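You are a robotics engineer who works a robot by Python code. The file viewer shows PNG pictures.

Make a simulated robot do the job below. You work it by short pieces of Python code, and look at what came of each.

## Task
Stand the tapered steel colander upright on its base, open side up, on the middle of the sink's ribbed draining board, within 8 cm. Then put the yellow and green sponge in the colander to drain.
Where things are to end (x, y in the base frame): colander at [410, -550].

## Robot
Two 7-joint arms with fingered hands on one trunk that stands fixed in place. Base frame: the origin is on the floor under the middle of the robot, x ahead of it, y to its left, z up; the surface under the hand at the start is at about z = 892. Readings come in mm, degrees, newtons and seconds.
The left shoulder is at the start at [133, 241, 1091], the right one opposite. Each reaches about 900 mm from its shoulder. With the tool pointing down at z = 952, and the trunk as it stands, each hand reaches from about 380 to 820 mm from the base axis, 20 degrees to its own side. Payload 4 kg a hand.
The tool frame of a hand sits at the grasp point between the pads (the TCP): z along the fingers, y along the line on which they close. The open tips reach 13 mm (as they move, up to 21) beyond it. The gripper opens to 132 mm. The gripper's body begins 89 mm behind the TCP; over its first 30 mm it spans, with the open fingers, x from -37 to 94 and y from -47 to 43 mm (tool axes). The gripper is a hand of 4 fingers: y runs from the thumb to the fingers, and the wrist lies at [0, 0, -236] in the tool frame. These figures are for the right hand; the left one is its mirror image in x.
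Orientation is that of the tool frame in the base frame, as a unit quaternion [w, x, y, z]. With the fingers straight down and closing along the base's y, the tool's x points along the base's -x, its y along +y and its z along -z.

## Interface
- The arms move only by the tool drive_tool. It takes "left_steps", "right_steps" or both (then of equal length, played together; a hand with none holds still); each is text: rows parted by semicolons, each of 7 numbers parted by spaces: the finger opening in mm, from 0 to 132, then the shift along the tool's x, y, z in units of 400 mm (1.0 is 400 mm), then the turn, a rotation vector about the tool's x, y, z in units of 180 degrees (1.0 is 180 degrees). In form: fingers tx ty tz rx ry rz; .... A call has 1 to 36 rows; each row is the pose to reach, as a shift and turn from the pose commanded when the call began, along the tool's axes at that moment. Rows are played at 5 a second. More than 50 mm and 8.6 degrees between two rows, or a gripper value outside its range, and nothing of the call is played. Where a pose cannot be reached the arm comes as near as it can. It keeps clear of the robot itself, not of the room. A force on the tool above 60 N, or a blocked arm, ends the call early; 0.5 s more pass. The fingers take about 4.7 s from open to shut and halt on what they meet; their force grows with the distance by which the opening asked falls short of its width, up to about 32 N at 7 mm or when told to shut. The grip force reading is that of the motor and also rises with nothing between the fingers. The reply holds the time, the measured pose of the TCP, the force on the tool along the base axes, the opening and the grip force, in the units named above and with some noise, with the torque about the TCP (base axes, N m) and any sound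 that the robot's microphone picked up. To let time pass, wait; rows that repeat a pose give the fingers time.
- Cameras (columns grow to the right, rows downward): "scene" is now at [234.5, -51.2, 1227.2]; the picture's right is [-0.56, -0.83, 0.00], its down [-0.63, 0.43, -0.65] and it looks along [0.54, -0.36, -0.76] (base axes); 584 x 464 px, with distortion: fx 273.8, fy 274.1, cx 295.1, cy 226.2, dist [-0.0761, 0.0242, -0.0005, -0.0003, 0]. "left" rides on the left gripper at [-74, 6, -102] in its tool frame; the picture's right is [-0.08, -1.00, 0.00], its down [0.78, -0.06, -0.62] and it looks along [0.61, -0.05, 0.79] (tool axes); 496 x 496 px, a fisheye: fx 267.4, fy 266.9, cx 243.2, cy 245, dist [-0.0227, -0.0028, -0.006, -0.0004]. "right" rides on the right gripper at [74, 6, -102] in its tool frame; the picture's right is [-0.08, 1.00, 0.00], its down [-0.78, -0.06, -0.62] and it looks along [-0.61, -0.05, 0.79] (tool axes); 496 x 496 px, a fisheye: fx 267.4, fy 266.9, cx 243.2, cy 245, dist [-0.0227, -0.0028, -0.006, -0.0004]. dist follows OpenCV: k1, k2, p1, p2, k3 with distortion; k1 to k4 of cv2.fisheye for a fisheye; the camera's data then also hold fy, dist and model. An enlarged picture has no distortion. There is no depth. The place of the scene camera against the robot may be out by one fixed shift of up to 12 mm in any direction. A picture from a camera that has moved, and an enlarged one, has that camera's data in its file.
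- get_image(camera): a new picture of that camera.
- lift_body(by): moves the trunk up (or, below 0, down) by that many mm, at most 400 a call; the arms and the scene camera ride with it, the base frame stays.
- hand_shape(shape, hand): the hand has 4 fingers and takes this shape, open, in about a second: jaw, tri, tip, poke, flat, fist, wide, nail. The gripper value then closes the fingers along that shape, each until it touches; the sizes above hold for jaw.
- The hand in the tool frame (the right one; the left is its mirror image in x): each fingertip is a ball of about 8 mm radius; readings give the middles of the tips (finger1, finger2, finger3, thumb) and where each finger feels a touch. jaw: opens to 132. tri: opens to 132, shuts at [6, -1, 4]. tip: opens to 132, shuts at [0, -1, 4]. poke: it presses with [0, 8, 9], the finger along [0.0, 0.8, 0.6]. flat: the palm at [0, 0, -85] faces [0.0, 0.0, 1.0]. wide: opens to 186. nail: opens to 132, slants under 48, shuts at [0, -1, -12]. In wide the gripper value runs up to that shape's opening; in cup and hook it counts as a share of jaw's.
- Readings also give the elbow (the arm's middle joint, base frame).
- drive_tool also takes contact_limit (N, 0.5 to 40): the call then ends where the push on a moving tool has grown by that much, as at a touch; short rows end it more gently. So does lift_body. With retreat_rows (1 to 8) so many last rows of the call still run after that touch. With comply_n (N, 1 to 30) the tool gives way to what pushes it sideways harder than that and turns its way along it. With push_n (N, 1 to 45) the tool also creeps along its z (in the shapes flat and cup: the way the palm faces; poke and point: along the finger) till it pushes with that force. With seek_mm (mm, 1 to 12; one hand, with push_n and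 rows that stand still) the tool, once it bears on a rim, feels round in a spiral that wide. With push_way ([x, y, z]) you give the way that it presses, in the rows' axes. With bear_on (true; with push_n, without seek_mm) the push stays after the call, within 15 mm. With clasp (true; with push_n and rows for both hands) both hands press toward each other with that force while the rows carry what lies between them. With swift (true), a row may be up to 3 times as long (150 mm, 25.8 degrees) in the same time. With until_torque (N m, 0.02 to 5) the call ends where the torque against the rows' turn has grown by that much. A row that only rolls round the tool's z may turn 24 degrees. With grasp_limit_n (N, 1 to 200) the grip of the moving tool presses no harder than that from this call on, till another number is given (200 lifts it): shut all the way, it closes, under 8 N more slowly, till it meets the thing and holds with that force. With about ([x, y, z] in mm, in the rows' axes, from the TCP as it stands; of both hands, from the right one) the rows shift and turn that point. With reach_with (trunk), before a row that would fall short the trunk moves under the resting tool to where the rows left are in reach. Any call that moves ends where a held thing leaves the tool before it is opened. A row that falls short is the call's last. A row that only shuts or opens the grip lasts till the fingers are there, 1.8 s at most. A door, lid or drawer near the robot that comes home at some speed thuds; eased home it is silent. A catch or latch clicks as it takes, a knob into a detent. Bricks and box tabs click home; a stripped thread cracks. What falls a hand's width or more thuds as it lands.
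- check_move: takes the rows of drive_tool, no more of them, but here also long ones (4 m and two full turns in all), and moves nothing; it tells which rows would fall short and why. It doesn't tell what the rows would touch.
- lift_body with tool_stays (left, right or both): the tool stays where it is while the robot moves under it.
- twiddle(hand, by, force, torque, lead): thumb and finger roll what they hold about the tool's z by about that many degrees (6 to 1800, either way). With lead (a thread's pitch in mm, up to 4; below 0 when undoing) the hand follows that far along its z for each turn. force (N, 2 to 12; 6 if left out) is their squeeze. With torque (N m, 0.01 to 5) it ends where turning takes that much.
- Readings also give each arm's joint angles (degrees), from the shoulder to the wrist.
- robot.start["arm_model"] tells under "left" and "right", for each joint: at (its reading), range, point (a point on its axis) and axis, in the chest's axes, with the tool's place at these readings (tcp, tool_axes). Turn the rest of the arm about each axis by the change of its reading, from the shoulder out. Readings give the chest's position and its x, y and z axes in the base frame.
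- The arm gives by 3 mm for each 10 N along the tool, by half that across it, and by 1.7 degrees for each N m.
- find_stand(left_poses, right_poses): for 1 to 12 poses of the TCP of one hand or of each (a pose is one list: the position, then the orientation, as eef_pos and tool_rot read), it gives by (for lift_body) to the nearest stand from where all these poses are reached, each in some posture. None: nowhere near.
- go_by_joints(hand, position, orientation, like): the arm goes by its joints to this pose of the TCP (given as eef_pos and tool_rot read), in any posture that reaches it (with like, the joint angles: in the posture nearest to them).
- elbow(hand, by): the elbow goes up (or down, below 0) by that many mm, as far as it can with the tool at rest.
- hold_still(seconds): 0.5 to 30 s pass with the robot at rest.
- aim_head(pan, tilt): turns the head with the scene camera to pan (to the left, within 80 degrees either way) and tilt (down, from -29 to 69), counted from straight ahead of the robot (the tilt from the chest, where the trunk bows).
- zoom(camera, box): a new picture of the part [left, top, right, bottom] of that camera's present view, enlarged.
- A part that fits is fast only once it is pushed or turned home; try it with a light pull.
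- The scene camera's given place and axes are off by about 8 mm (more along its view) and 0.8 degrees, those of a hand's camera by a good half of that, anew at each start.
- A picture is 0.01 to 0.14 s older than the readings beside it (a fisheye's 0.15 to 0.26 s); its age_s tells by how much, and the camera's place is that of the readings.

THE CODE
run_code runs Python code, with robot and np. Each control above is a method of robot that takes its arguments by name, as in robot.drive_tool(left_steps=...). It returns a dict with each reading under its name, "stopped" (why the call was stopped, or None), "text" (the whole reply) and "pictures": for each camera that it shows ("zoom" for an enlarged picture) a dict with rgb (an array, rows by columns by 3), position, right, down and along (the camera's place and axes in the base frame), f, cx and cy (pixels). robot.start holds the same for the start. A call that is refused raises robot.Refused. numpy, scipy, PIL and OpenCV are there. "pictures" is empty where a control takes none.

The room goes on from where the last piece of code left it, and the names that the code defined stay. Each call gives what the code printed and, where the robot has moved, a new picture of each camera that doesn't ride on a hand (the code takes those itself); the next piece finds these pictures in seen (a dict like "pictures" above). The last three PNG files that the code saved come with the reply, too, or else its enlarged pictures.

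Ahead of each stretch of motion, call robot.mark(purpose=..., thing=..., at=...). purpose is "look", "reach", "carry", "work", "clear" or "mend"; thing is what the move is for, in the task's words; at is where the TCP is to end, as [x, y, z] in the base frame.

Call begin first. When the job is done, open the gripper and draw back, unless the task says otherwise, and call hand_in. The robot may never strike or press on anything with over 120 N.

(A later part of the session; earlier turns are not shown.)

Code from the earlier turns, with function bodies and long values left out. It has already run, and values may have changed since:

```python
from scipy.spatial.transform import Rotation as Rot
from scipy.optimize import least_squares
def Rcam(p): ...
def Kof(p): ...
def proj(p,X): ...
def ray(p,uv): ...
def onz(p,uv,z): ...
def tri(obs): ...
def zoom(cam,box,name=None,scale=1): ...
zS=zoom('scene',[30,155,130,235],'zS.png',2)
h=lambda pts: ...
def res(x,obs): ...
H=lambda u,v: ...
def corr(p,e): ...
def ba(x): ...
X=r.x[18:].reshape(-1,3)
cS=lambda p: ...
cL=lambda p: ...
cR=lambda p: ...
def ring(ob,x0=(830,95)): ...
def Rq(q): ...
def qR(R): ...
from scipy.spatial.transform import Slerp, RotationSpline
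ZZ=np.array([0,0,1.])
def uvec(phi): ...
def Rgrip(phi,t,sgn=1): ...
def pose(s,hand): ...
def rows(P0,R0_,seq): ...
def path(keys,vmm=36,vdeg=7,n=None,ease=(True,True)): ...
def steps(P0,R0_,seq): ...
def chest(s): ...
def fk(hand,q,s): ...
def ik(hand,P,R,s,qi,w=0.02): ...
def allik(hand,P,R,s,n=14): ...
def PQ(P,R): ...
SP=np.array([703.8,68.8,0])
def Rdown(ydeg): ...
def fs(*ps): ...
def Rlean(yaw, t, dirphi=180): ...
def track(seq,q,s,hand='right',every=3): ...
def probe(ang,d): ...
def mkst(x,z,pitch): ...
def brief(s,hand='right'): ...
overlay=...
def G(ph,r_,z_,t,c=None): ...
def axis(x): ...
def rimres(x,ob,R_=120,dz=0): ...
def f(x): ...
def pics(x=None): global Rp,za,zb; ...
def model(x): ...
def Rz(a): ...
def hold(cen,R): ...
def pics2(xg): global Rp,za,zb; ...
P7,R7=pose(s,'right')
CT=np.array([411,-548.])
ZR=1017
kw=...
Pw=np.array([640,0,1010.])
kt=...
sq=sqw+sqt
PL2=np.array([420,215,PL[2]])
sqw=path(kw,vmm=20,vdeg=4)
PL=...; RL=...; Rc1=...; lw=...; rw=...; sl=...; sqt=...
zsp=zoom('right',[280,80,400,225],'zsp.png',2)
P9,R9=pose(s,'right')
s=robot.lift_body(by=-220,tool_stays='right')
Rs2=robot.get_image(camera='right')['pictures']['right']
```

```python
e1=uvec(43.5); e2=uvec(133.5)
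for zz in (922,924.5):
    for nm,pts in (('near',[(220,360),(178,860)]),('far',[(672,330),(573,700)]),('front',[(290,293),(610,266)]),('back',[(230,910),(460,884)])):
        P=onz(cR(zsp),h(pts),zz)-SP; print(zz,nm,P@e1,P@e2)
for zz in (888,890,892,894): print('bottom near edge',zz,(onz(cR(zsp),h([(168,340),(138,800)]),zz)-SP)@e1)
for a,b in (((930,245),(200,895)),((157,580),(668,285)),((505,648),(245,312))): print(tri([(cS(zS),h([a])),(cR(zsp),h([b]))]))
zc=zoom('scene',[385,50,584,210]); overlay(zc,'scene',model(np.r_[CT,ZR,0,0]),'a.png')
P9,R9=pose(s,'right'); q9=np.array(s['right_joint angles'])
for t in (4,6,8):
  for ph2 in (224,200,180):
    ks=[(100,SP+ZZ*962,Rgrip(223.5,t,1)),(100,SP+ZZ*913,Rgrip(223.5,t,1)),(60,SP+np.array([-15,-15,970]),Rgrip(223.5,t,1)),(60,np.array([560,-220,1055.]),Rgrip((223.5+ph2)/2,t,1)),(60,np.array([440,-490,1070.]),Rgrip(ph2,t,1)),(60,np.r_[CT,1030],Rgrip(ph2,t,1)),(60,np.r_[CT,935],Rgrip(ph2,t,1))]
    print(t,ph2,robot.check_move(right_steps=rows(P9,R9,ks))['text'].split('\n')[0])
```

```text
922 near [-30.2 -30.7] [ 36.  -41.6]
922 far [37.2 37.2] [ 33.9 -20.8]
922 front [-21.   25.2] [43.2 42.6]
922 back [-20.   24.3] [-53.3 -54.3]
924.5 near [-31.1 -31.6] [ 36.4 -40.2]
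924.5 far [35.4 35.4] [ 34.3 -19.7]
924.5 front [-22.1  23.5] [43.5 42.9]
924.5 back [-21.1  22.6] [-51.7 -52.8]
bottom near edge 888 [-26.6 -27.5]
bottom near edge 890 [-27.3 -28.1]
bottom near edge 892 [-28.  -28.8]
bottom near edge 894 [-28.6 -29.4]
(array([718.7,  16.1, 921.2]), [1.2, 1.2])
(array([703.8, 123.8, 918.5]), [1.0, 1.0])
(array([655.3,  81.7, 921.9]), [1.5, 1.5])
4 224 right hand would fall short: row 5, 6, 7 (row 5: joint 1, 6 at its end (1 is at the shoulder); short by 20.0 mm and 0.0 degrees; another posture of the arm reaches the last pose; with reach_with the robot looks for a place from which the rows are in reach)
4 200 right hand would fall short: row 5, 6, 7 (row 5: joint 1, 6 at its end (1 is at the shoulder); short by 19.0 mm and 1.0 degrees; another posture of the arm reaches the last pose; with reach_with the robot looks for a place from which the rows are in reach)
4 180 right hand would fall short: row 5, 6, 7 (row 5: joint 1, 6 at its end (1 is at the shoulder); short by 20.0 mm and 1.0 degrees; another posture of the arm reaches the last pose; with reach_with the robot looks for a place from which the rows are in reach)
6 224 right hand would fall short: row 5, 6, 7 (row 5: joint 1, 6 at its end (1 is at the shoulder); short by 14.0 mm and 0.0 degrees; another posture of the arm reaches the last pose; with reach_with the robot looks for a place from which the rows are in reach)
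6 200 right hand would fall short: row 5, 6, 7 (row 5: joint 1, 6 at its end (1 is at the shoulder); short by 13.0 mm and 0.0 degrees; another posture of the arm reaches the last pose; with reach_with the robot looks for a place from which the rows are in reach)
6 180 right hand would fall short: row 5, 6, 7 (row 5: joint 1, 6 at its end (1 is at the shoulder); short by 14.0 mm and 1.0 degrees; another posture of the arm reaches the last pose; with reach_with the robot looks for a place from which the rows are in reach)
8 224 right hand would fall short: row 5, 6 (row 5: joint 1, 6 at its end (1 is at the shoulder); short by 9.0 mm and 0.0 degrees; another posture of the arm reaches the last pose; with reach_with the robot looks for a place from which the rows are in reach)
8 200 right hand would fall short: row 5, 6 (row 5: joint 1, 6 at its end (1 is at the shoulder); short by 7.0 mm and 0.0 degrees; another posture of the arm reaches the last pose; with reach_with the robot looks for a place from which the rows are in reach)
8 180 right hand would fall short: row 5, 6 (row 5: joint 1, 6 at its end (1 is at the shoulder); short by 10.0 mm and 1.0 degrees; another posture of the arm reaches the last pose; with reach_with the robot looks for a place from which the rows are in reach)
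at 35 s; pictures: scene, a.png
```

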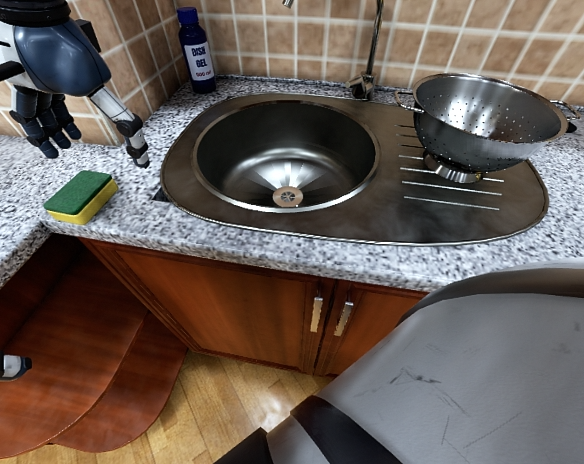

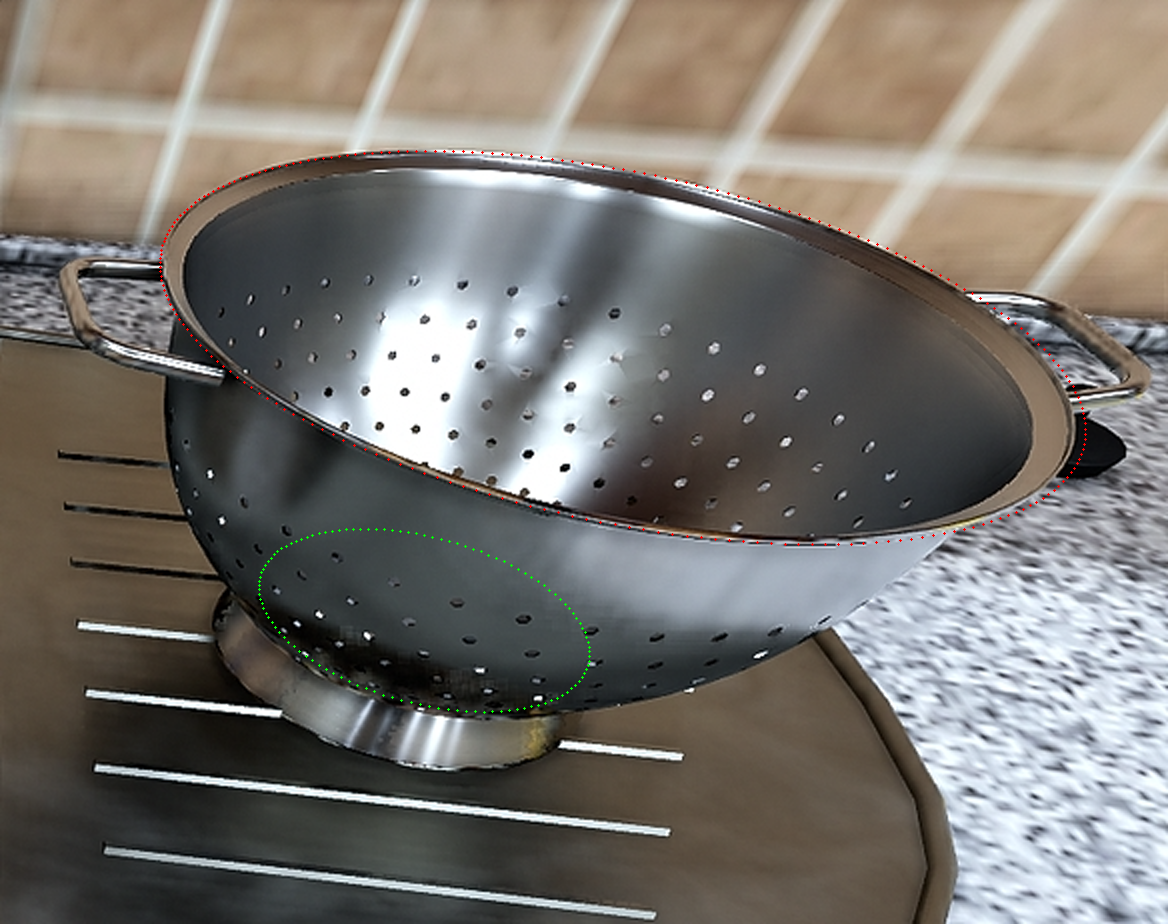

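```python
SP2=SP+3*e1-4*e2; print(SP2)
t=4
head=[(100,SP2+ZZ*962,Rgrip(223.5,t,1)),(100,SP2+ZZ*912,Rgrip(223.5,t,1)),(60,SP2+np.array([-12,-15,965]),Rgrip(223.5,t,1))]
for mids in ([(610,-240,1030),(520,-450,1065)],[(630,-250,1010),(550,-450,1060)],[(640,-270,1020),(570,-470,1062)],[(560,-220,1045),(450,-440,1062)]):
  for yaw,lean,dirp in ((43.5,4,223.5),(20,4,200),(43.5,6,150),(43.5,10,190)):
    Rr=Rlean(yaw,lean,dirp); Rm=Slerp([0,1],Rot.from_matrix([head[-1][2],Rr]))(0.5).as_matrix()
    ks=head+[(60,np.array(mids[0],float),Rm),(60,np.array(mids[1],float),Rr),(60,np.r_[CT+[8,8],1050],Rr),(60,np.r_[CT,1000],Rr),(60,np.r_[CT,935],Rr)]
    print(mids,yaw,lean,dirp,robot.check_move(right_steps=rows(P9,R9,ks))['text'].split('\n')[0][:140])
```

```text
[708.7  68.    0. ]
[(610, -240, 1030), (520, -450, 1065)] 43.5 4 223.5 right hand would fall short: row 6, 7 (row 6: joint 1, 6 at its end (1 is at the shoulder); short by 48.0 mm and 0.0 degrees; another postur
[(610, -240, 1030), (520, -450, 1065)] 20 4 200 right hand would fall short: row 6, 7 (row 6: joint 1, 6 at its end (1 is at the shoulder); short by 47.0 mm and 0.0 degrees; another postur
[(610, -240, 1030), (520, -450, 1065)] 43.5 6 150 right hand would fall short: row 6, 7 (row 6: joint 1, 6 at its end (1 is at the shoulder); short by 48.0 mm and 0.0 degrees; another postur
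[(610, -240, 1030), (520, -450, 1065)] 43.5 10 190 every row is in reach
[(630, -250, 1010), (550, -450, 1060)] 43.5 4 223.5 right hand would fall short: row 6, 7 (row 6: joint 1, 6 at its end (1 is at the shoulder); short by 43.0 mm and 0.0 degrees; another postur
[(630, -250, 1010), (550, -450, 1060)] 20 4 200 right hand would fall short: row 6, 7 (row 6: joint 1, 6 at its end (1 is at the shoulder); short by 43.0 mm and 0.0 degrees; another postur
[(630, -250, 1010), (550, -450, 1060)] 43.5 6 150 right hand would fall short: row 6, 7 (row 6: joint 1, 6 at its end (1 is at the shoulder); short by 44.0 mm and 0.0 degrees; another postur
[(630, -250, 1010), (550, -450, 1060)] 43.5 10 190 every row is in reach
[(640, -270, 1020), (570, -470, 1062)] 43.5 4 223.5 right hand would fall short: row 6, 7 (row 6: joint 1, 6 at its end (1 is at the shoulder); short by 41.0 mm and 0.0 degrees; another postur
[(640, -270, 1020), (570, -470, 1062)] 20 4 200 right hand would fall short: row 6, 7 (row 6: joint 1, 6 at its end (1 is at the shoulder); short by 40.0 mm and 0.0 degrees; another postur
[(640, -270, 1020), (570, -470, 1062)] 43.5 6 150 right hand would fall short: row 6, 7 (row 6: joint 1, 6 at its end (1 is at the shoulder); short by 41.0 mm and 0.0 degrees; another postur
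[(640, -270, 1020), (570, -470, 1062)] 43.5 10 190 every row is in reach
[(560, -220, 1045), (450, -440, 1062)] 43.5 4 223.5 right hand would fall short: row 6, 7, 8 (row 6: joint 1, 6 at its end (1 is at the shoulder); short by 71.0 mm and 0.0 degrees; another pos
[(560, -220, 1045), (450, -440, 1062)] 20 4 200 right hand would fall short: row 6, 7 (row 6: joint 1, 6 at its end (1 is at the shoulder); short by 71.0 mm and 0.0 degrees; another postur
[(560, -220, 1045), (450, -440, 1062)] 43.5 6 150 right hand would fall short: row 6, 7, 8 (row 6: joint 1, 6 at its end (1 is at the shoulder); short by 75.0 mm and 0.0 degrees; another pos
[(560, -220, 1045), (450, -440, 1062)] 43.5 10 190 every row is in reach
at 35 s; pictures: scene
```

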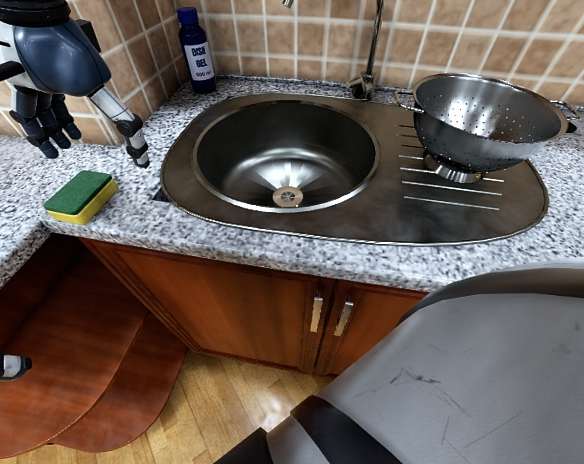

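```python
Rs=Rgrip(223.5,6,1)
ks=[(100,P9,R9),(100,SP2+np.array([-10,-10,968]),Rs),(100,SP2+ZZ*942,Rs),(94,SP2+ZZ*913,Rs)]
sq=path(ks,vmm=22,vdeg=4); print(steps(P9,R9,sq))
rw=rows(P9,R9,sq); c=robot.check_move(right_steps=rw); print(c['text'])
if c['text'].startswith('every'):
    robot.mark(purpose='reach',thing='sponge',at=[float(v) for v in ks[-1][1]])
    s=robot.drive_tool(right_steps=rw); brief(s)
    Rp=robot.get_image(camera='right')['pictures']['right']; overlay(Rp,'right',[],'c.png')
    za=zoom('scene',[10,120,160,240],'a.png',2)
```

```text
(10, np.float64(20.6), np.float64(0.4))
every row is in reach
right fingertips at the last pose, as now bent (base frame): [[736.0, 125.0, 911.0], [751.0, 108.0, 911.0], [768.0, 92.0, 911.0], [667.0, 28.0, 901.0]]
stopped: None | clock 38.6
  eef_pos [708.8, 66.9, 911.0]
  tool_rot [0.02, 0.391, 0.919, 0.047]
  ft_force [0.9, 1.3, 1.9]
  torque [-0.06, 0.09, 0.04]
  gripper_width 91.6
  grip_force 0.1
  fingertips [[22.7, 53.3, 5.2], [0.9, 54.2, 4.2], [-23.0, 54.6, 4.2], [-0.7, -55.0, 3.6]]
  joint angles [128.7, -10.4, 53.8, 45.3, -47.6, -72.8, 0.9]
  elbow [455.1, -156.5, 1187.4]
  right_touch [None, None, None, [0.5, -60.8, 12.7]]
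  right joints allow a turn about the tool's z of [120.0, -180.0]
  chest [113.0, -0.1, 1096.9]
at 39 s; pictures: scene, c.png, a.png
```

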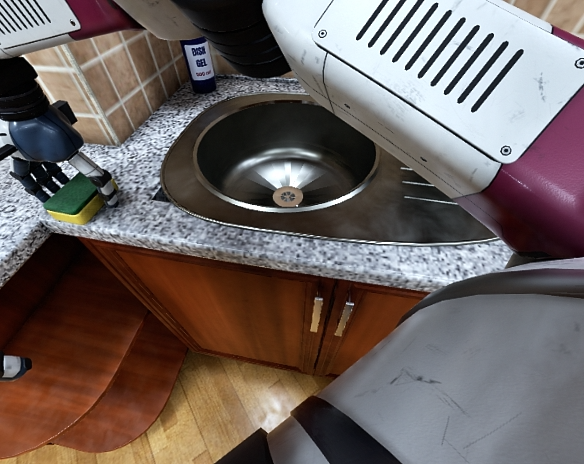

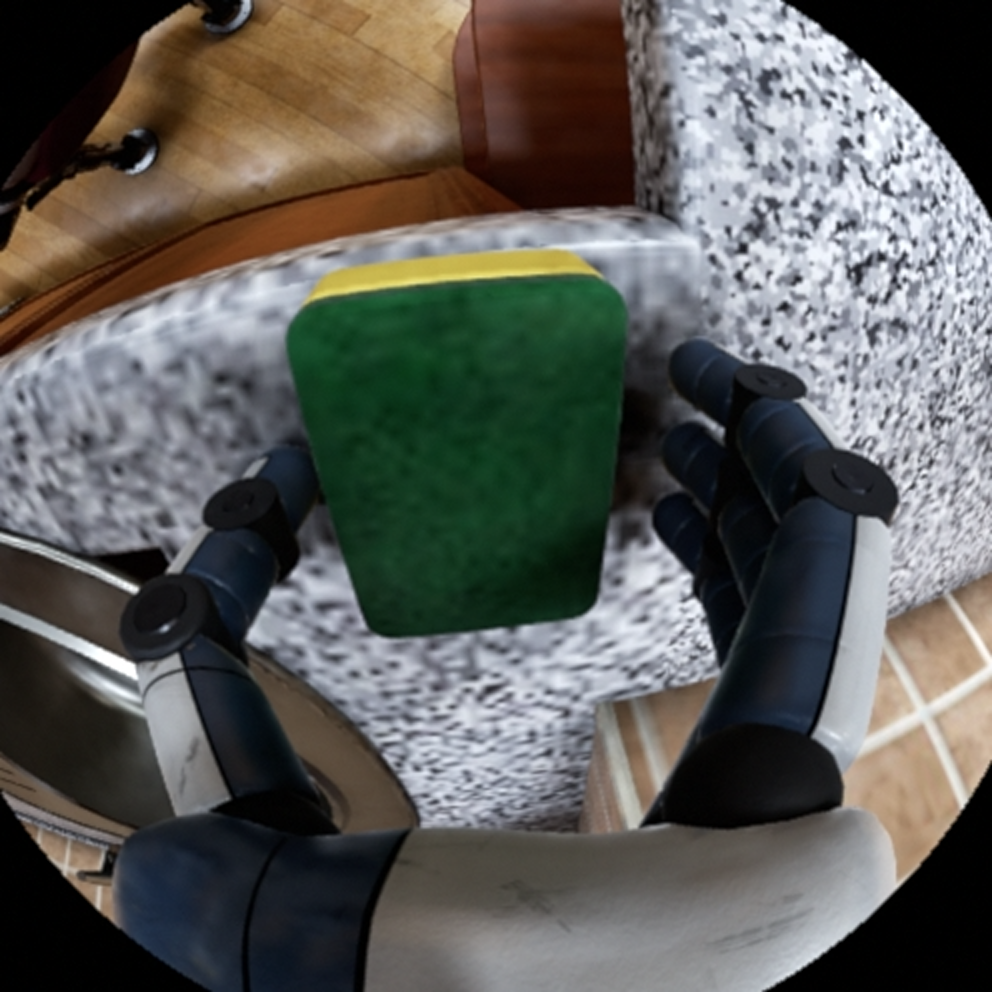

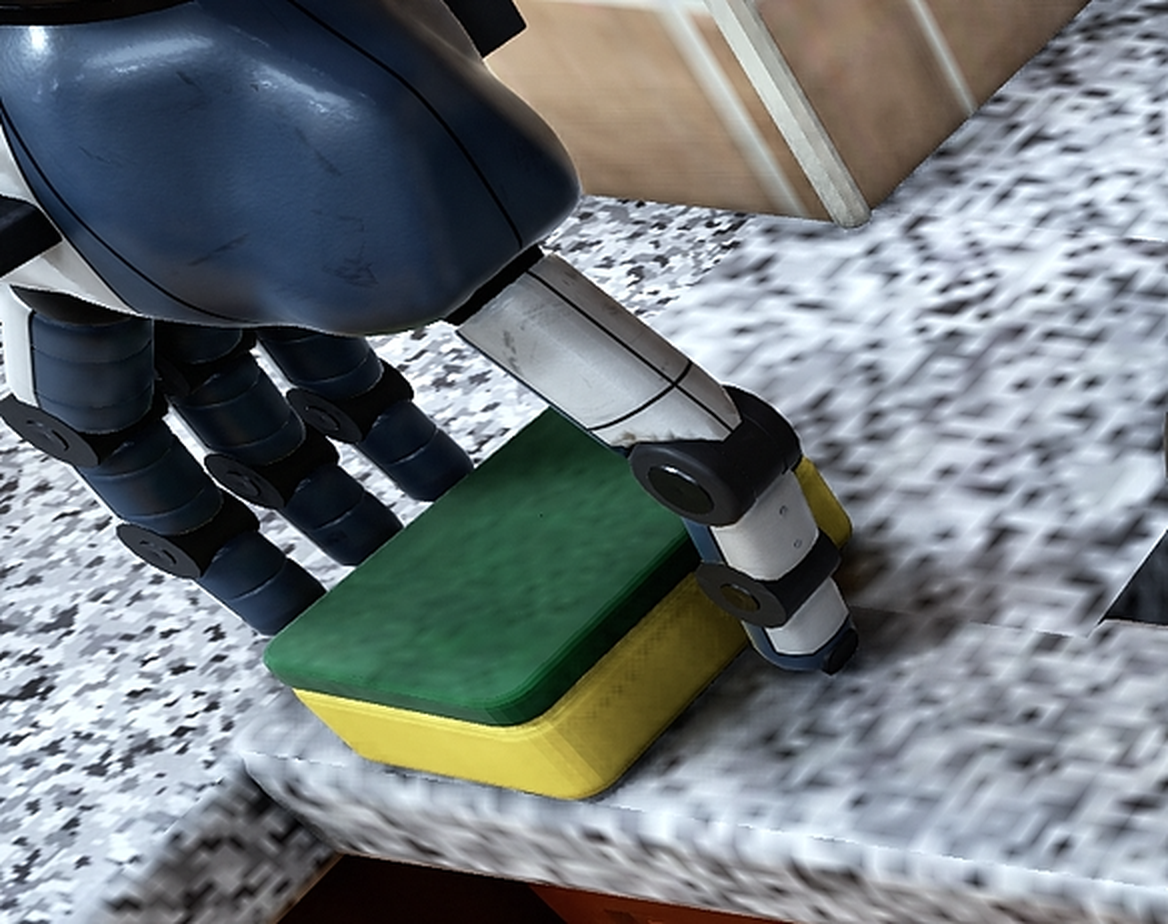

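```python
Pa,Ra=pose(s,'right')
sq=[(84,Pa+ZZ*1.5,Ra),(0,Pa+ZZ*1.5,Ra)]
s=robot.drive_tool(right_steps=rows(Pa,Ra,sq),grasp_limit_n=8); brief(s)
Rp=robot.get_image(camera='right')['pictures']['right']; overlay(Rp,'right',[],'c.png')
za=zoom('scene',[10,120,160,240],'a.png',2)
# colander place from the scene and hand pictures
obc=[(cS(zc),h([(163,270),(230,372),(500,497),(800,543),(1075,430),(965,292),(700,188),(430,152),(240,178)]))]
obr=[(cR(Rc1),h([(425,370),(470,185),(690,45),(845,118),(890,260),(610,577),(478,515)]))]
for ob in (obc,obr,obc+obr):
    r=least_squares(lambda x:rimres(np.r_[x,0,0],ob),[411,-548,1017]); print(r.x,np.abs(r.fun).max())
print(onz(cR(Rc1),h([(606,279)]),913))
```

```text
stopped: None | clock 43.9
  eef_pos [710.3, 68.4, 912.6]
  tool_rot [0.02, 0.391, 0.919, 0.048]
  ft_force [0.3, 0.1, 2.0]
  torque [0.0, 0.01, -0.01]
  gripper_width 32.8
  grip_force 8.1
  fingertips [[23.4, 4.4, 5.0], [-0.6, 2.9, 6.7], [-22.7, 2.7, 5.5], [0.3, -49.5, 2.7]]
  joint angles [128.8, -10.5, 53.8, 45.0, -47.5, -73.0, 0.8]
  elbow [455.1, -156.5, 1187.4]
  right joints allow a turn about the tool's z of [120.0, -170.0]
  chest [112.2, -0.0, 1097.2]
[ 413.2 -552.2 1015. ] 0.5623455767859982
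[ 412.4 -552.8 1017.8] 1.4792010936728406
[ 413.  -552.2 1015.6] 2.325794590834756
[[ 412.4 -553.4  913. ]]
at 44 s; pictures: scene, c.png, a.png
```

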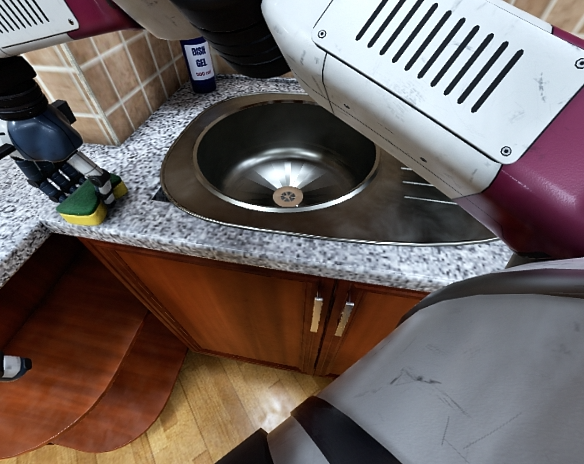

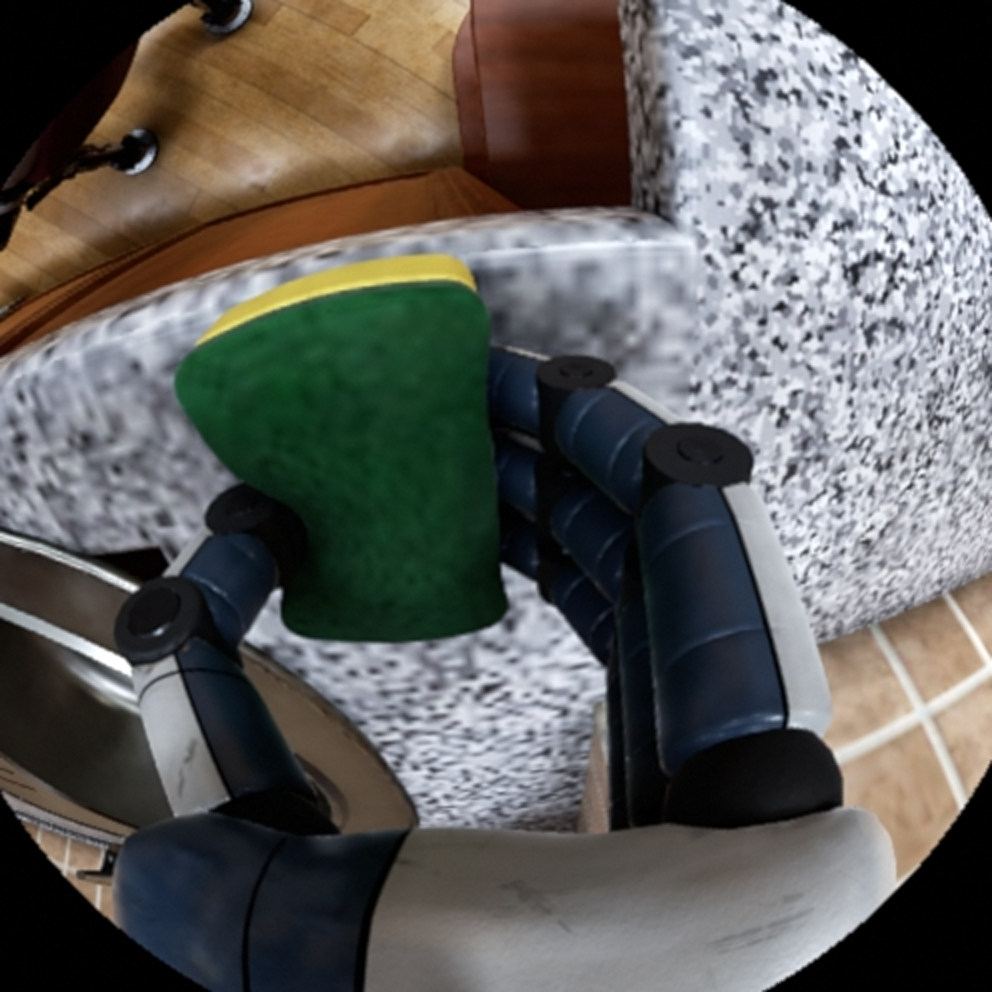

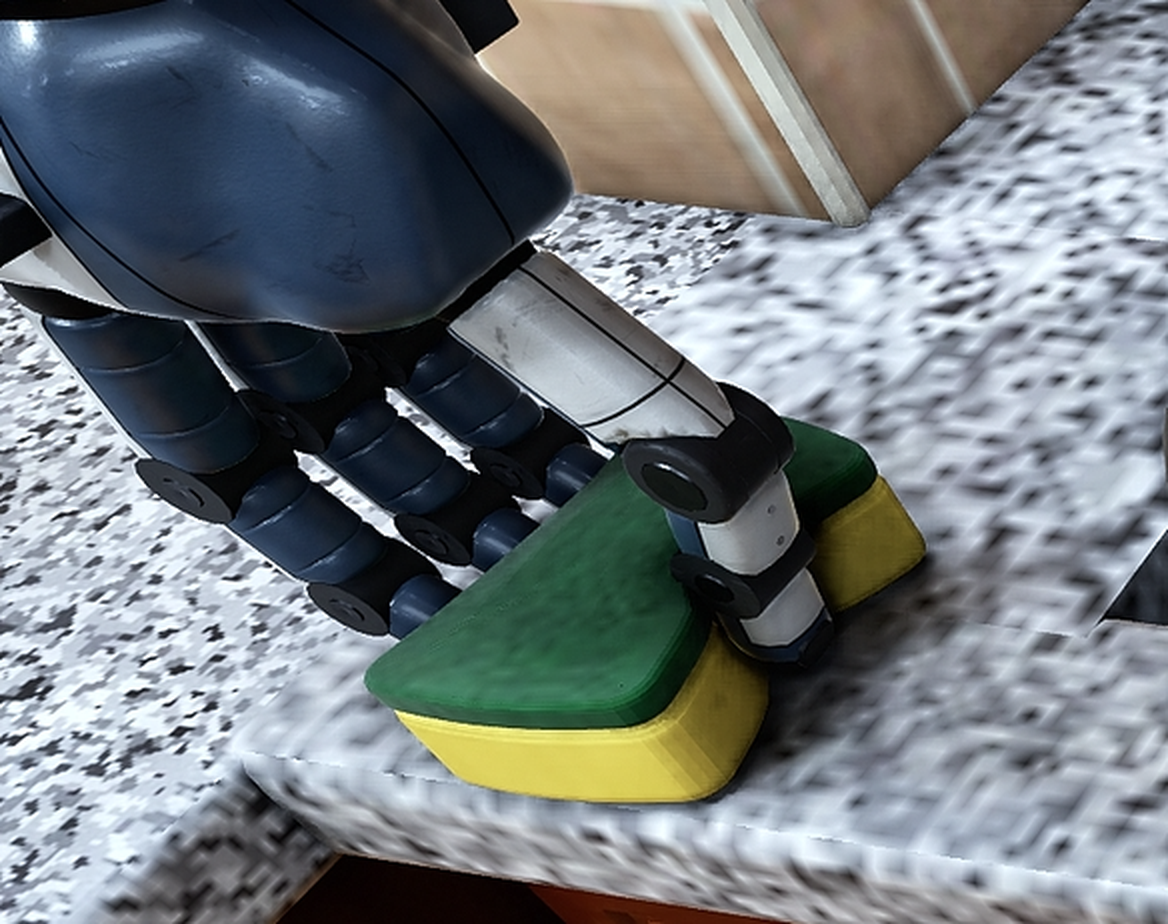

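```python
CT=np.array([412.8,-552.5]); ZR=1016
Pa,Ra=pose(s,'right'); ok=None
for yaw,lean,dirp in ((25,8,205),(20,9,200),(20,10,195),(15,12,195),(15,14,195)):
    Rr=Rlean(yaw,lean,dirp); Rm=Slerp([0,1],Rot.from_matrix([Ra,Rr]))(0.5).as_matrix()
    Pe=np.r_[CT,0]+uvec(yaw)*24
    ks=[(0,Pa,Ra),(0,Pa+np.array([-10,-14,50]),Ra),(0,np.array([600,-230,1045.]),Rm),(0,np.array([500,-420,1068.]),Rr),(0,Pe+ZZ*1060,Rr)]
    sq=path(ks,vmm=38,vdeg=5)
    c=robot.check_move(right_steps=rows(Pa,Ra,sq+[(0,Pe+ZZ*1000,Rr),(0,Pe+ZZ*938,Rr),(80,np.r_[CT,938],Rr),(80,np.r_[CT,1000],Rr),(80,np.r_[CT-[10,0],1060],Rr)])); print(yaw,lean,dirp,steps(Pa,Ra,sq),c['text'].split('\n')[0])
    if c['text'].startswith('every'): ok=1; break
track(sq,np.array(s['right_joint angles']),s)
if ok:
    robot.mark(purpose='carry',thing='sponge',at=[float(v) for v in Pe+ZZ*938])
    s=robot.drive_tool(right_steps=rows(Pa,Ra,sq)); brief(s); print(sq[-1][1])
    Rp=robot.get_image(camera='right')['pictures']['right']; overlay(Rp,'right',model(np.r_[CT,ZR,0,0]),'c.png')
    za=zoom('scene',[370,0,584,200],'a.png',2)
```

```text
25 8 205 (21, np.float64(43.8), np.float64(1.7)) right hand would fall short: row 20, 21, 22 (row 20: joint 1, 6 at its end (1 is at the shoulder); short by 26.0 mm and 0.0 degrees; another posture of the arm reaches the last pose; with reach_with the robot looks for a place from which the rows are in reach)
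20 9 200 (21, np.float64(43.9), np.float64(2.1)) right hand would fall short: row 20, 21 (row 20: joint 1, 6 at its end (1 is at the shoulder); short by 22.0 mm and 0.0 degrees; another posture of the arm reaches the last pose; with reach_with the robot looks for a place from which the rows are in reach)
20 10 195 (21, np.float64(43.9), np.float64(2.1)) every row is in reach
0 [708.2  66.  926.2] [129.8 -10.3  54.4  44.4 -47.  -74.5   0.3] 0.0 elb [ 448.6 -155.3 1193.3] wr [ 690.6   48.9 1161.3]
3 [684.9  19.7 988.5] [140.2  -0.6  55.3  60.1 -45.8 -74.2   5.3] 0.0 elb [ 432.8 -212.5 1254.6] wr [ 665.     2.8 1223.4]
6 [ 650.   -87.5 1021. ] [150.8  16.5  52.1  81.7 -47.6 -71.    9.5] 0.0 elb [ 393.2 -315.8 1301.6] wr [ 625.9 -103.7 1255.6]
9 [ 609.  -208.  1041.5] [161.   34.1  46.2  96.2 -51.4 -72.3   9.2] 0.0 elb [ 329.8 -415.4 1311.8] wr [ 580.8 -223.3 1275.6]
12 [ 560.7 -309.6 1058.2] [170.   51.6  43.5 104.7 -58.6 -80.4  11. ] 0.0 elb [ 261.2 -497.3 1281. ] wr [ 527.2 -323.  1291.8]
15 [ 505.7 -409.2 1067.9] [170.   73.4  55.5 108.8 -70.1 -99.1  12.6] 0.0 elb [ 205.1 -563.  1189.3] wr [ 466.7 -420.1 1300.7]
18 [ 453.3 -509.7 1064. ] [ 170.    88.6   64.5  105.7  -78.7 -113.8    0. ] 0.0 elb [ 159.9 -583.6 1115.6] wr [ 413.7 -520.3 1296.7]
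20 [ 435.4 -544.3 1060. ] [ 113.7   92.8  121.1  103.4  -80.4 -115.    -6.4] 0.0 elb [ 139.  -585.3 1107.2] wr [ 395.7 -554.9 1292.8]
stopped: None | clock 50.3
  eef_pos [430.2, -542.6, 1062.3]
  tool_rot [0.057, 0.572, 0.816, 0.066]
  ft_force [0.7, 0.7, 0.1]
  torque [0.01, 0.01, -0.01]
  gripper_width 32.8
  grip_force 7.8
  fingertips [[23.4, 4.4, 5.0], [-0.2, 2.8, 5.4], [-22.7, 2.7, 5.5], [-0.1, -49.4, 2.7]]
  joint angles [134.3, 93.2, 100.9, 104.4, -81.0, -116.0, -6.0]
  elbow [140.2, -586.9, 1102.5]
  right joints allow a turn about the tool's z of [170.0, -160.0]
  chest [112.6, -0.4, 1101.1]
[ 435.4 -544.3 1060. ]
at 50 s; pictures: scene, c.png, a.png
```

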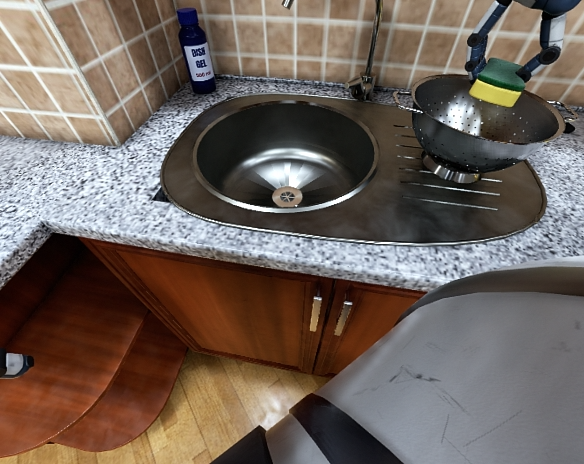

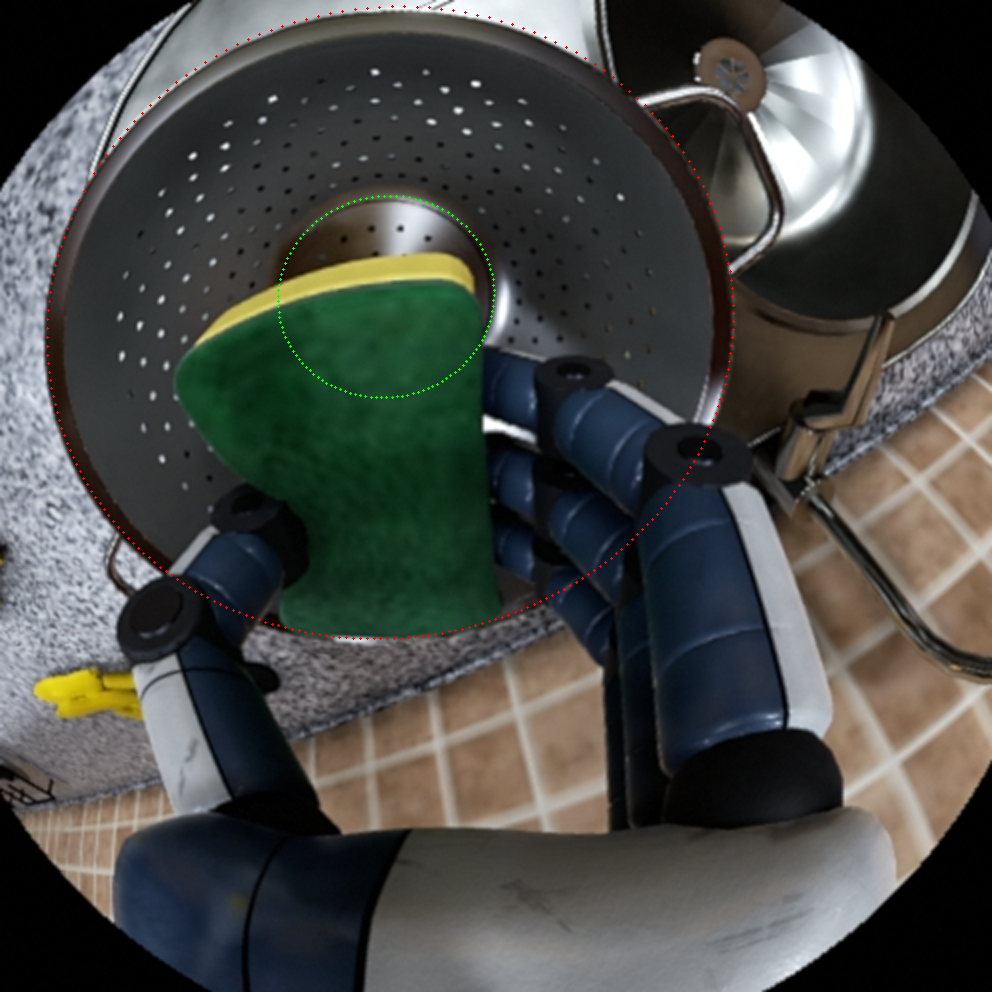

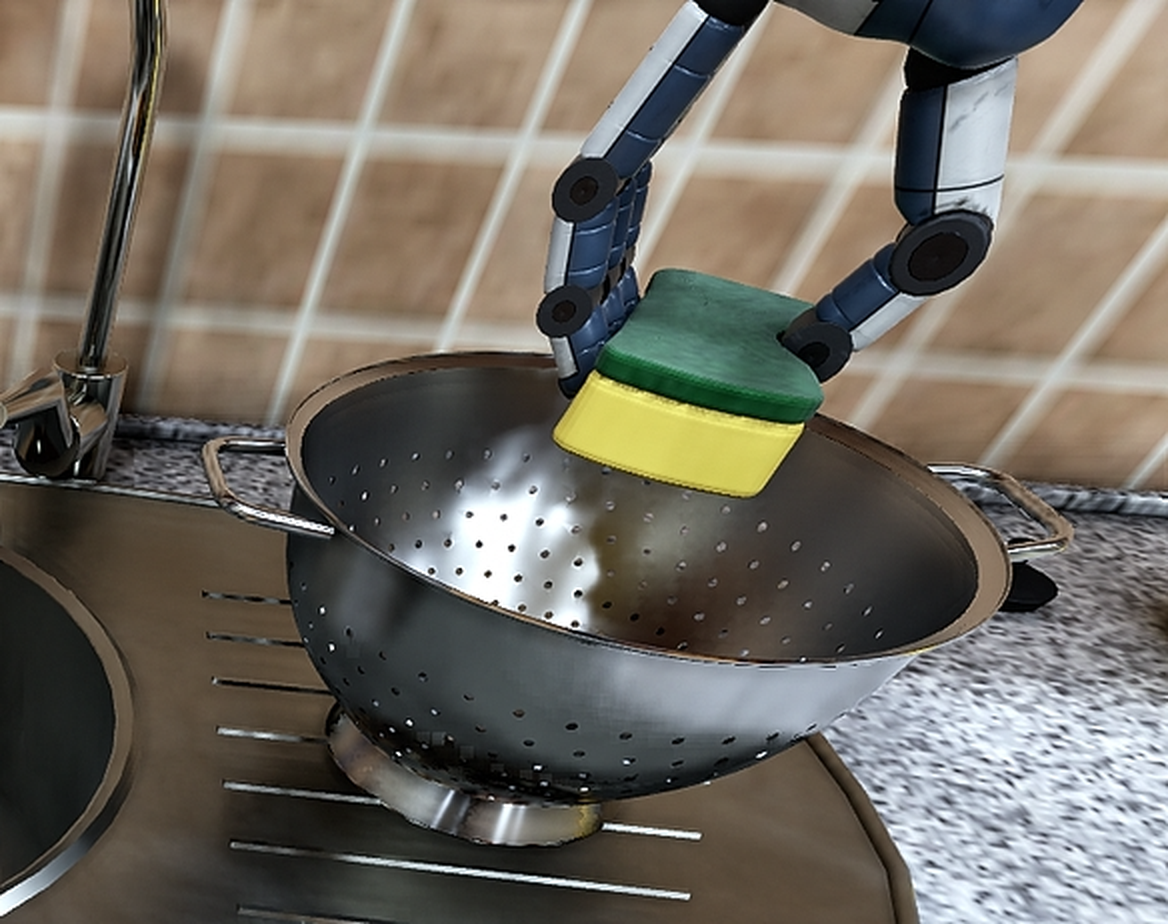

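```python
Pb,Rb=pose(s,'right'); Pb=(Pb+sq[-1][1])/2
Pe=np.r_[CT,0]+uvec(20)*26
for lean in (7,8,9,10):
    Re=Rlean(20,lean,198)
    sq1=path([(0,Pb,Rb),(0,Pe+ZZ*1005,Rr),(0,Pe+ZZ*950,Re)],vmm=22)
    c=robot.check_move(right_steps=rows(Pb,Rb,sq1+[(0,Pe+ZZ*934,Re),(84,np.r_[CT,936],Re)])); print(lean,c['text'].split('\n')[0])
    if c['text'].startswith('every'): break
if c['text'].startswith('every'):
    s=robot.drive_tool(right_steps=rows(Pb,Rb,sq1)); brief(s); print(sq1[-1][1])
    if s['stopped'] is None:
        Pb,Rb=pose(s,'right')
        sq2=path([(0,Pb,Rb),(0,Pe+ZZ*934,Re)],n=4,ease=(False,True))
        s=robot.drive_tool(right_steps=rows(Pb,Rb,sq2),contact_limit=2.5); brief(s)
    Rp=robot.get_image(camera='right')['pictures']['right']; Rp['rgb']=(255*(Rp['rgb']/255.)**0.7).astype(np.uint8); overlay(Rp,'right',model(np.r_[CT,ZR,0,0]),'c.png')
    za=zoom('scene',[370,0,584,200]); overlay(za,'scene',model(np.r_[CT,ZR,0,0]),'a.png')
```

```text
7 every row is in reach
stopped: None | clock 52.4
  eef_pos [436.7, -543.4, 949.5]
  tool_rot [0.038, 0.573, 0.817, 0.051]
  ft_force [0.4, -0.1, -0.5]
  torque [0.0, 0.04, 0.03]
  gripper_width 32.8
  grip_force 8.3
  fingertips [[23.4, 4.4, 5.0], [-0.2, 2.8, 5.4], [-22.7, 2.7, 5.5], [-0.1, -49.4, 2.7]]
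  joint angles [119.9, 99.0, 94.3, 110.3, -85.1, -98.7, -8.0]
  elbow [103.3, -583.0, 1095.7]
  right joints allow a turn about the tool's z of [180.0, -160.0]
  chest [109.6, -0.3, 1104.0]
[ 437.2 -543.6  950. ]
stopped: None | clock 53.5
  eef_pos [437.2, -543.2, 936.9]
  tool_rot [0.037, 0.572, 0.818, 0.047]
  ft_force [0.7, -0.2, 1.3]
  torque [-0.03, 0.02, 0.03]
  gripper_width 32.8
  grip_force 7.6
  fingertips [[23.4, 4.4, 5.0], [-0.2, 2.8, 5.4], [-22.7, 2.7, 5.5], [-0.1, -49.4, 2.7]]
  joint angles [119.0, 99.5, 92.8, 110.9, -86.2, -96.8, -8.1]
  elbow [100.1, -585.1, 1093.5]
  right joints allow a turn about the tool's z of [180.0, -160.0]
  chest [109.5, -0.2, 1104.1]
at 53 s; pictures: scene, c.png, a.png
```

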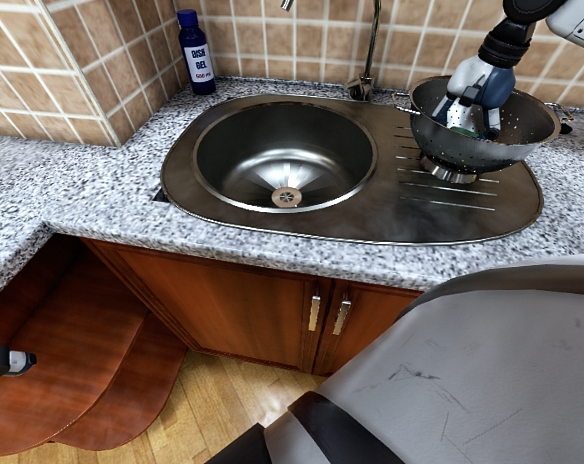

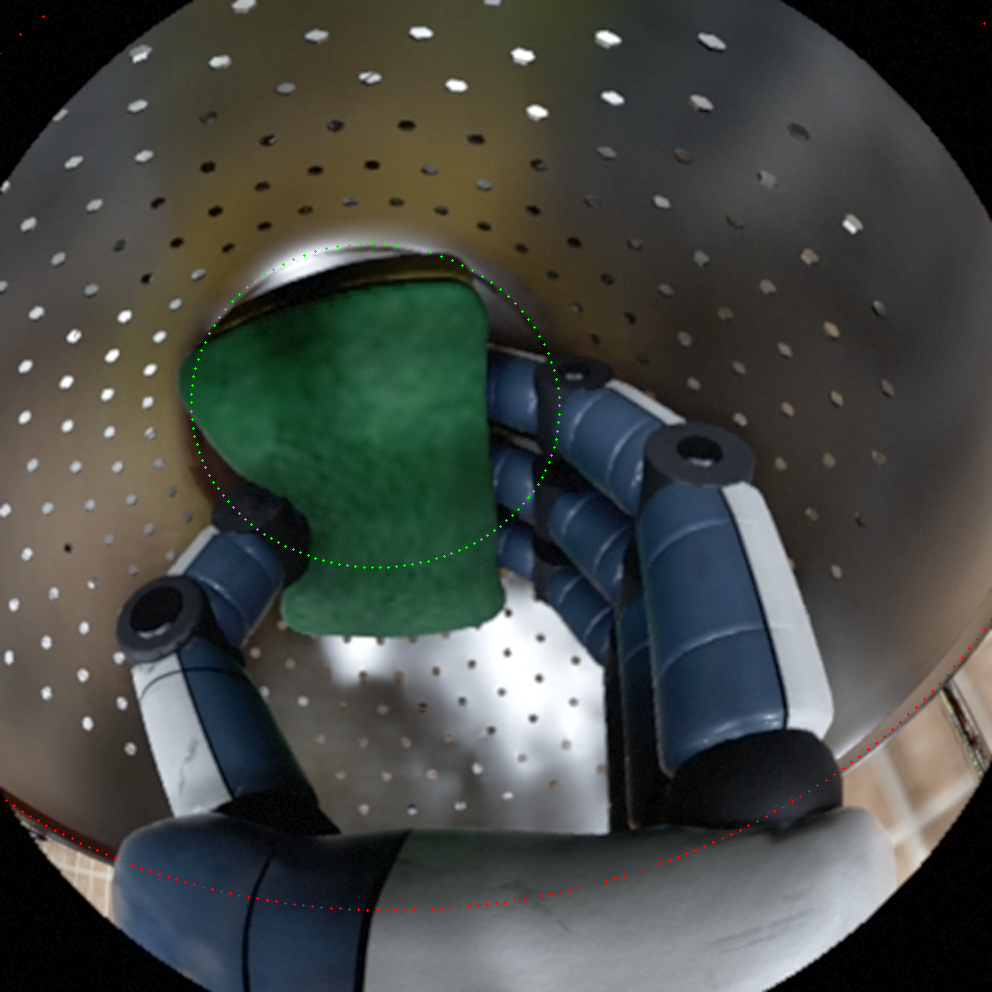

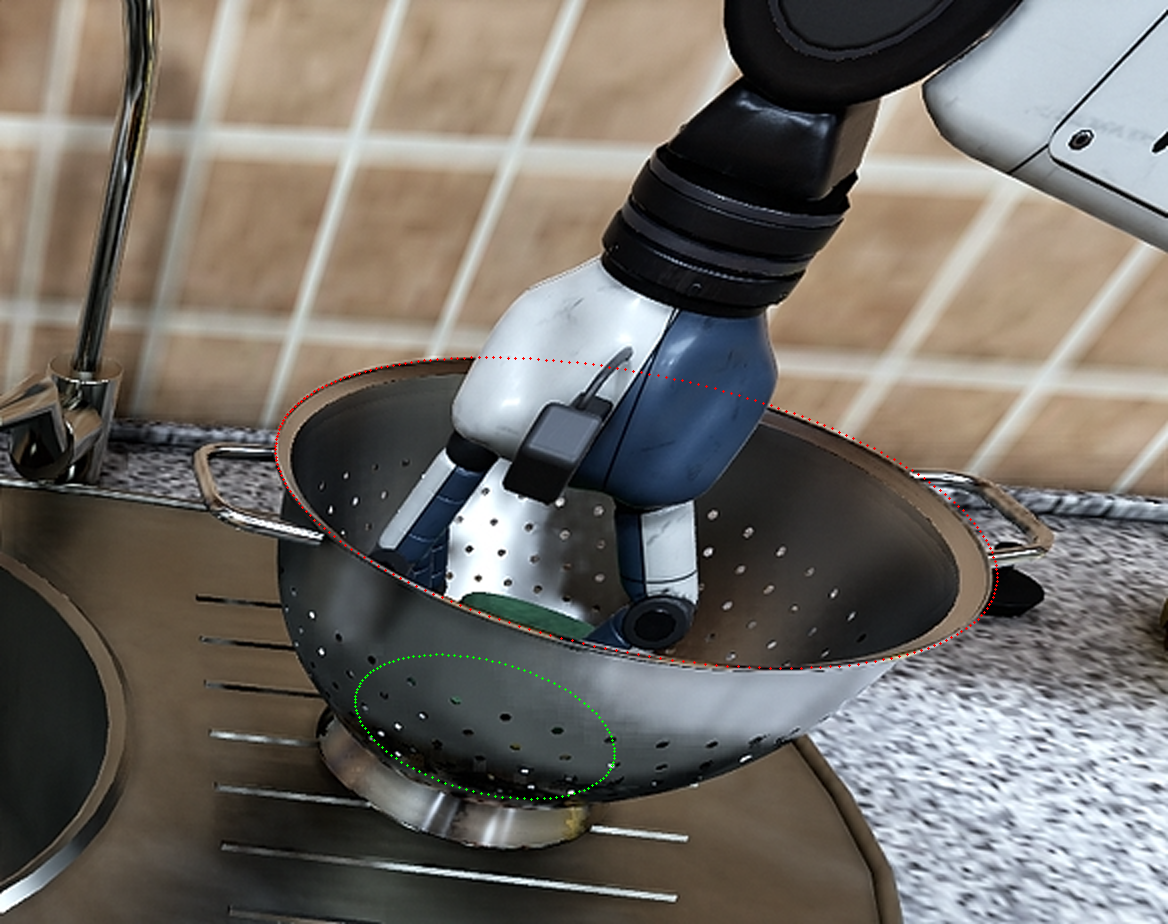

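```python
Pc,Rc=pose(s,'right')
robot.mark(purpose='clear',thing='sponge',at=[440,-500,1110])
sq=[(33+(88-33)*a,Pc-uvec(20)*28*a+ZZ*3*a,Rc) for a in np.linspace(0.1,1,10)]
s=robot.drive_tool(right_steps=rows(Pc,Rc,sq)); brief(s)
Rp=robot.get_image(camera='right')['pictures']['right']; Rp['rgb']=(255*(Rp['rgb']/255.)**0.7).astype(np.uint8); overlay(Rp,'right',model(np.r_[CT,ZR,0,0]),'c.png')
Pd,Rd=pose(s,'right')
for end,lean,dirp in (((420,-540,1120),20,195),((440,-500,1120),18,200),((430,-520,1130),24,195),((400,-550,1130),26,190)):
    kk=[(88,Pd,Rd),(88,Pd+ZZ*50,Rlean(20,9,198)),(88,np.array(end,float),Rlean(20,lean,dirp))]
    print(end,robot.check_move(right_steps=rows(Pd,Rd,path(kk,vmm=28,vdeg=4)))['text'].split('\n')[0])
```

```text
stopped: None | clock 55.8
  eef_pos [412.0, -553.4, 938.3]
  tool_rot [0.037, 0.572, 0.818, 0.047]
  ft_force [0.6, 0.4, 0.4]
  torque [-0.03, -0.02, 0.02]
  gripper_width 84.2
  grip_force 0.0
  fingertips [[23.5, 51.5, 5.3], [0.0, 51.3, 5.0], [-22.3, 51.1, 4.5], [-0.1, -53.9, 2.8]]
  joint angles [119.7, 103.7, 93.6, 113.0, -85.8, -98.2, -10.2]
  elbow [79.7, -580.4, 1088.5]
  right joints allow a turn about the tool's z of [180.0, -160.0]
  chest [109.5, -0.3, 1104.0]
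(420, -540, 1120) every row is in reach
(440, -500, 1120) every row is in reach
(430, -520, 1130) every row is in reach
(400, -550, 1130) every row is in reach
at 56 s; pictures: scene, c.png
```

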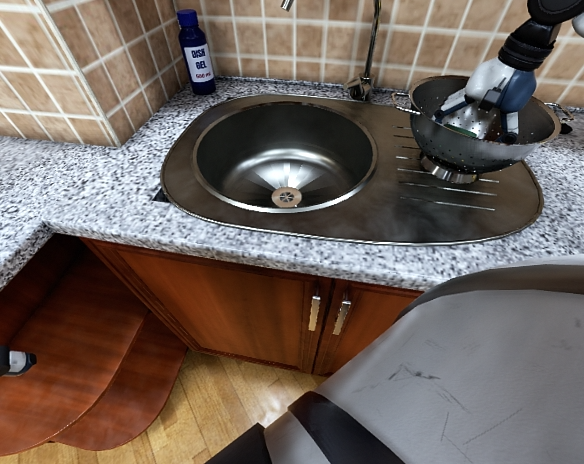

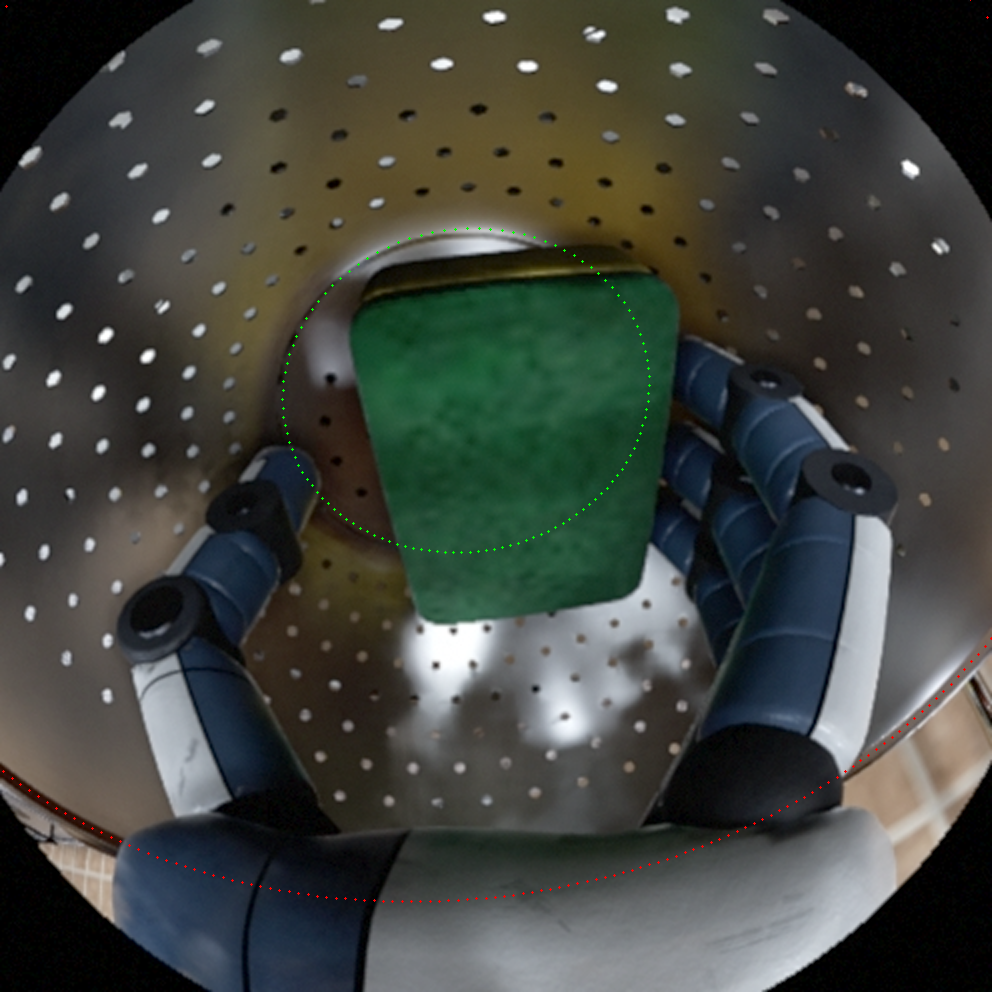

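```python
kk=[(88,Pd,Rd),(100,Pd+ZZ*45+uvec(20)*7,Rlean(20,9,198)),(132,np.array([420,-540,1125.]),Rlean(20,22,195))]
sq=path(kk,vmm=26,vdeg=4); n=len(sq); sq=[(min(132,88+44*(i+1)/(n-1)),P,R) for i,(g,P,R) in enumerate(sq)]
rw=rows(Pd,Rd,sq); c=robot.check_move(right_steps=rw); print(c['text'])
if c['text'].startswith('every'):
    robot.mark(purpose='clear',thing='sponge',at=[420,-540,1125])
    s=robot.drive_tool(right_steps=rw); brief(s)
Rp=robot.get_image(camera='right')['pictures']['right']; overlay(Rp,'right',model(np.r_[CT,ZR,0,0]),'c.png')
za=zoom('scene',[370,0,584,200]); overlay(za,'scene',model(np.r_[CT,ZR,0,0]),'a.png')
zb=zoom('scene',[160,0,400,130]); overlay(zb,'scene',[(X[17:20],(255,0,0))],'b.png')
```

```text
every row is in reach
right fingertips at the last pose, as now bent (base frame): [[459.0, -501.0, 1139.0], [465.0, -523.0, 1139.0], [473.0, -544.0, 1140.0], [374.0, -556.0, 1101.0]]
stopped: None | clock 58.2
  eef_pos [418.8, -539.6, 1124.9]
  tool_rot [0.119, 0.563, 0.804, 0.148]
  ft_force [0.2, 0.4, 0.1]
  torque [0.02, -0.01, -0.01]
  gripper_width 132.1
  grip_force 0.0
  fingertips [[23.0, 74.2, 4.8], [0.3, 73.6, 5.7], [-22.8, 73.9, 5.6], [-0.1, -76.3, 3.7]]
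  joint angles [134.4, 94.7, 111.9, 103.8, -77.1, -115.4, -5.6]
  elbow [123.9, -584.6, 1108.0]
  right joints allow a turn about the tool's z of [170.0, -160.0]
  chest [109.6, -0.3, 1104.0]
at 58 s; pictures: scene, c.png, a.png, b.png
```

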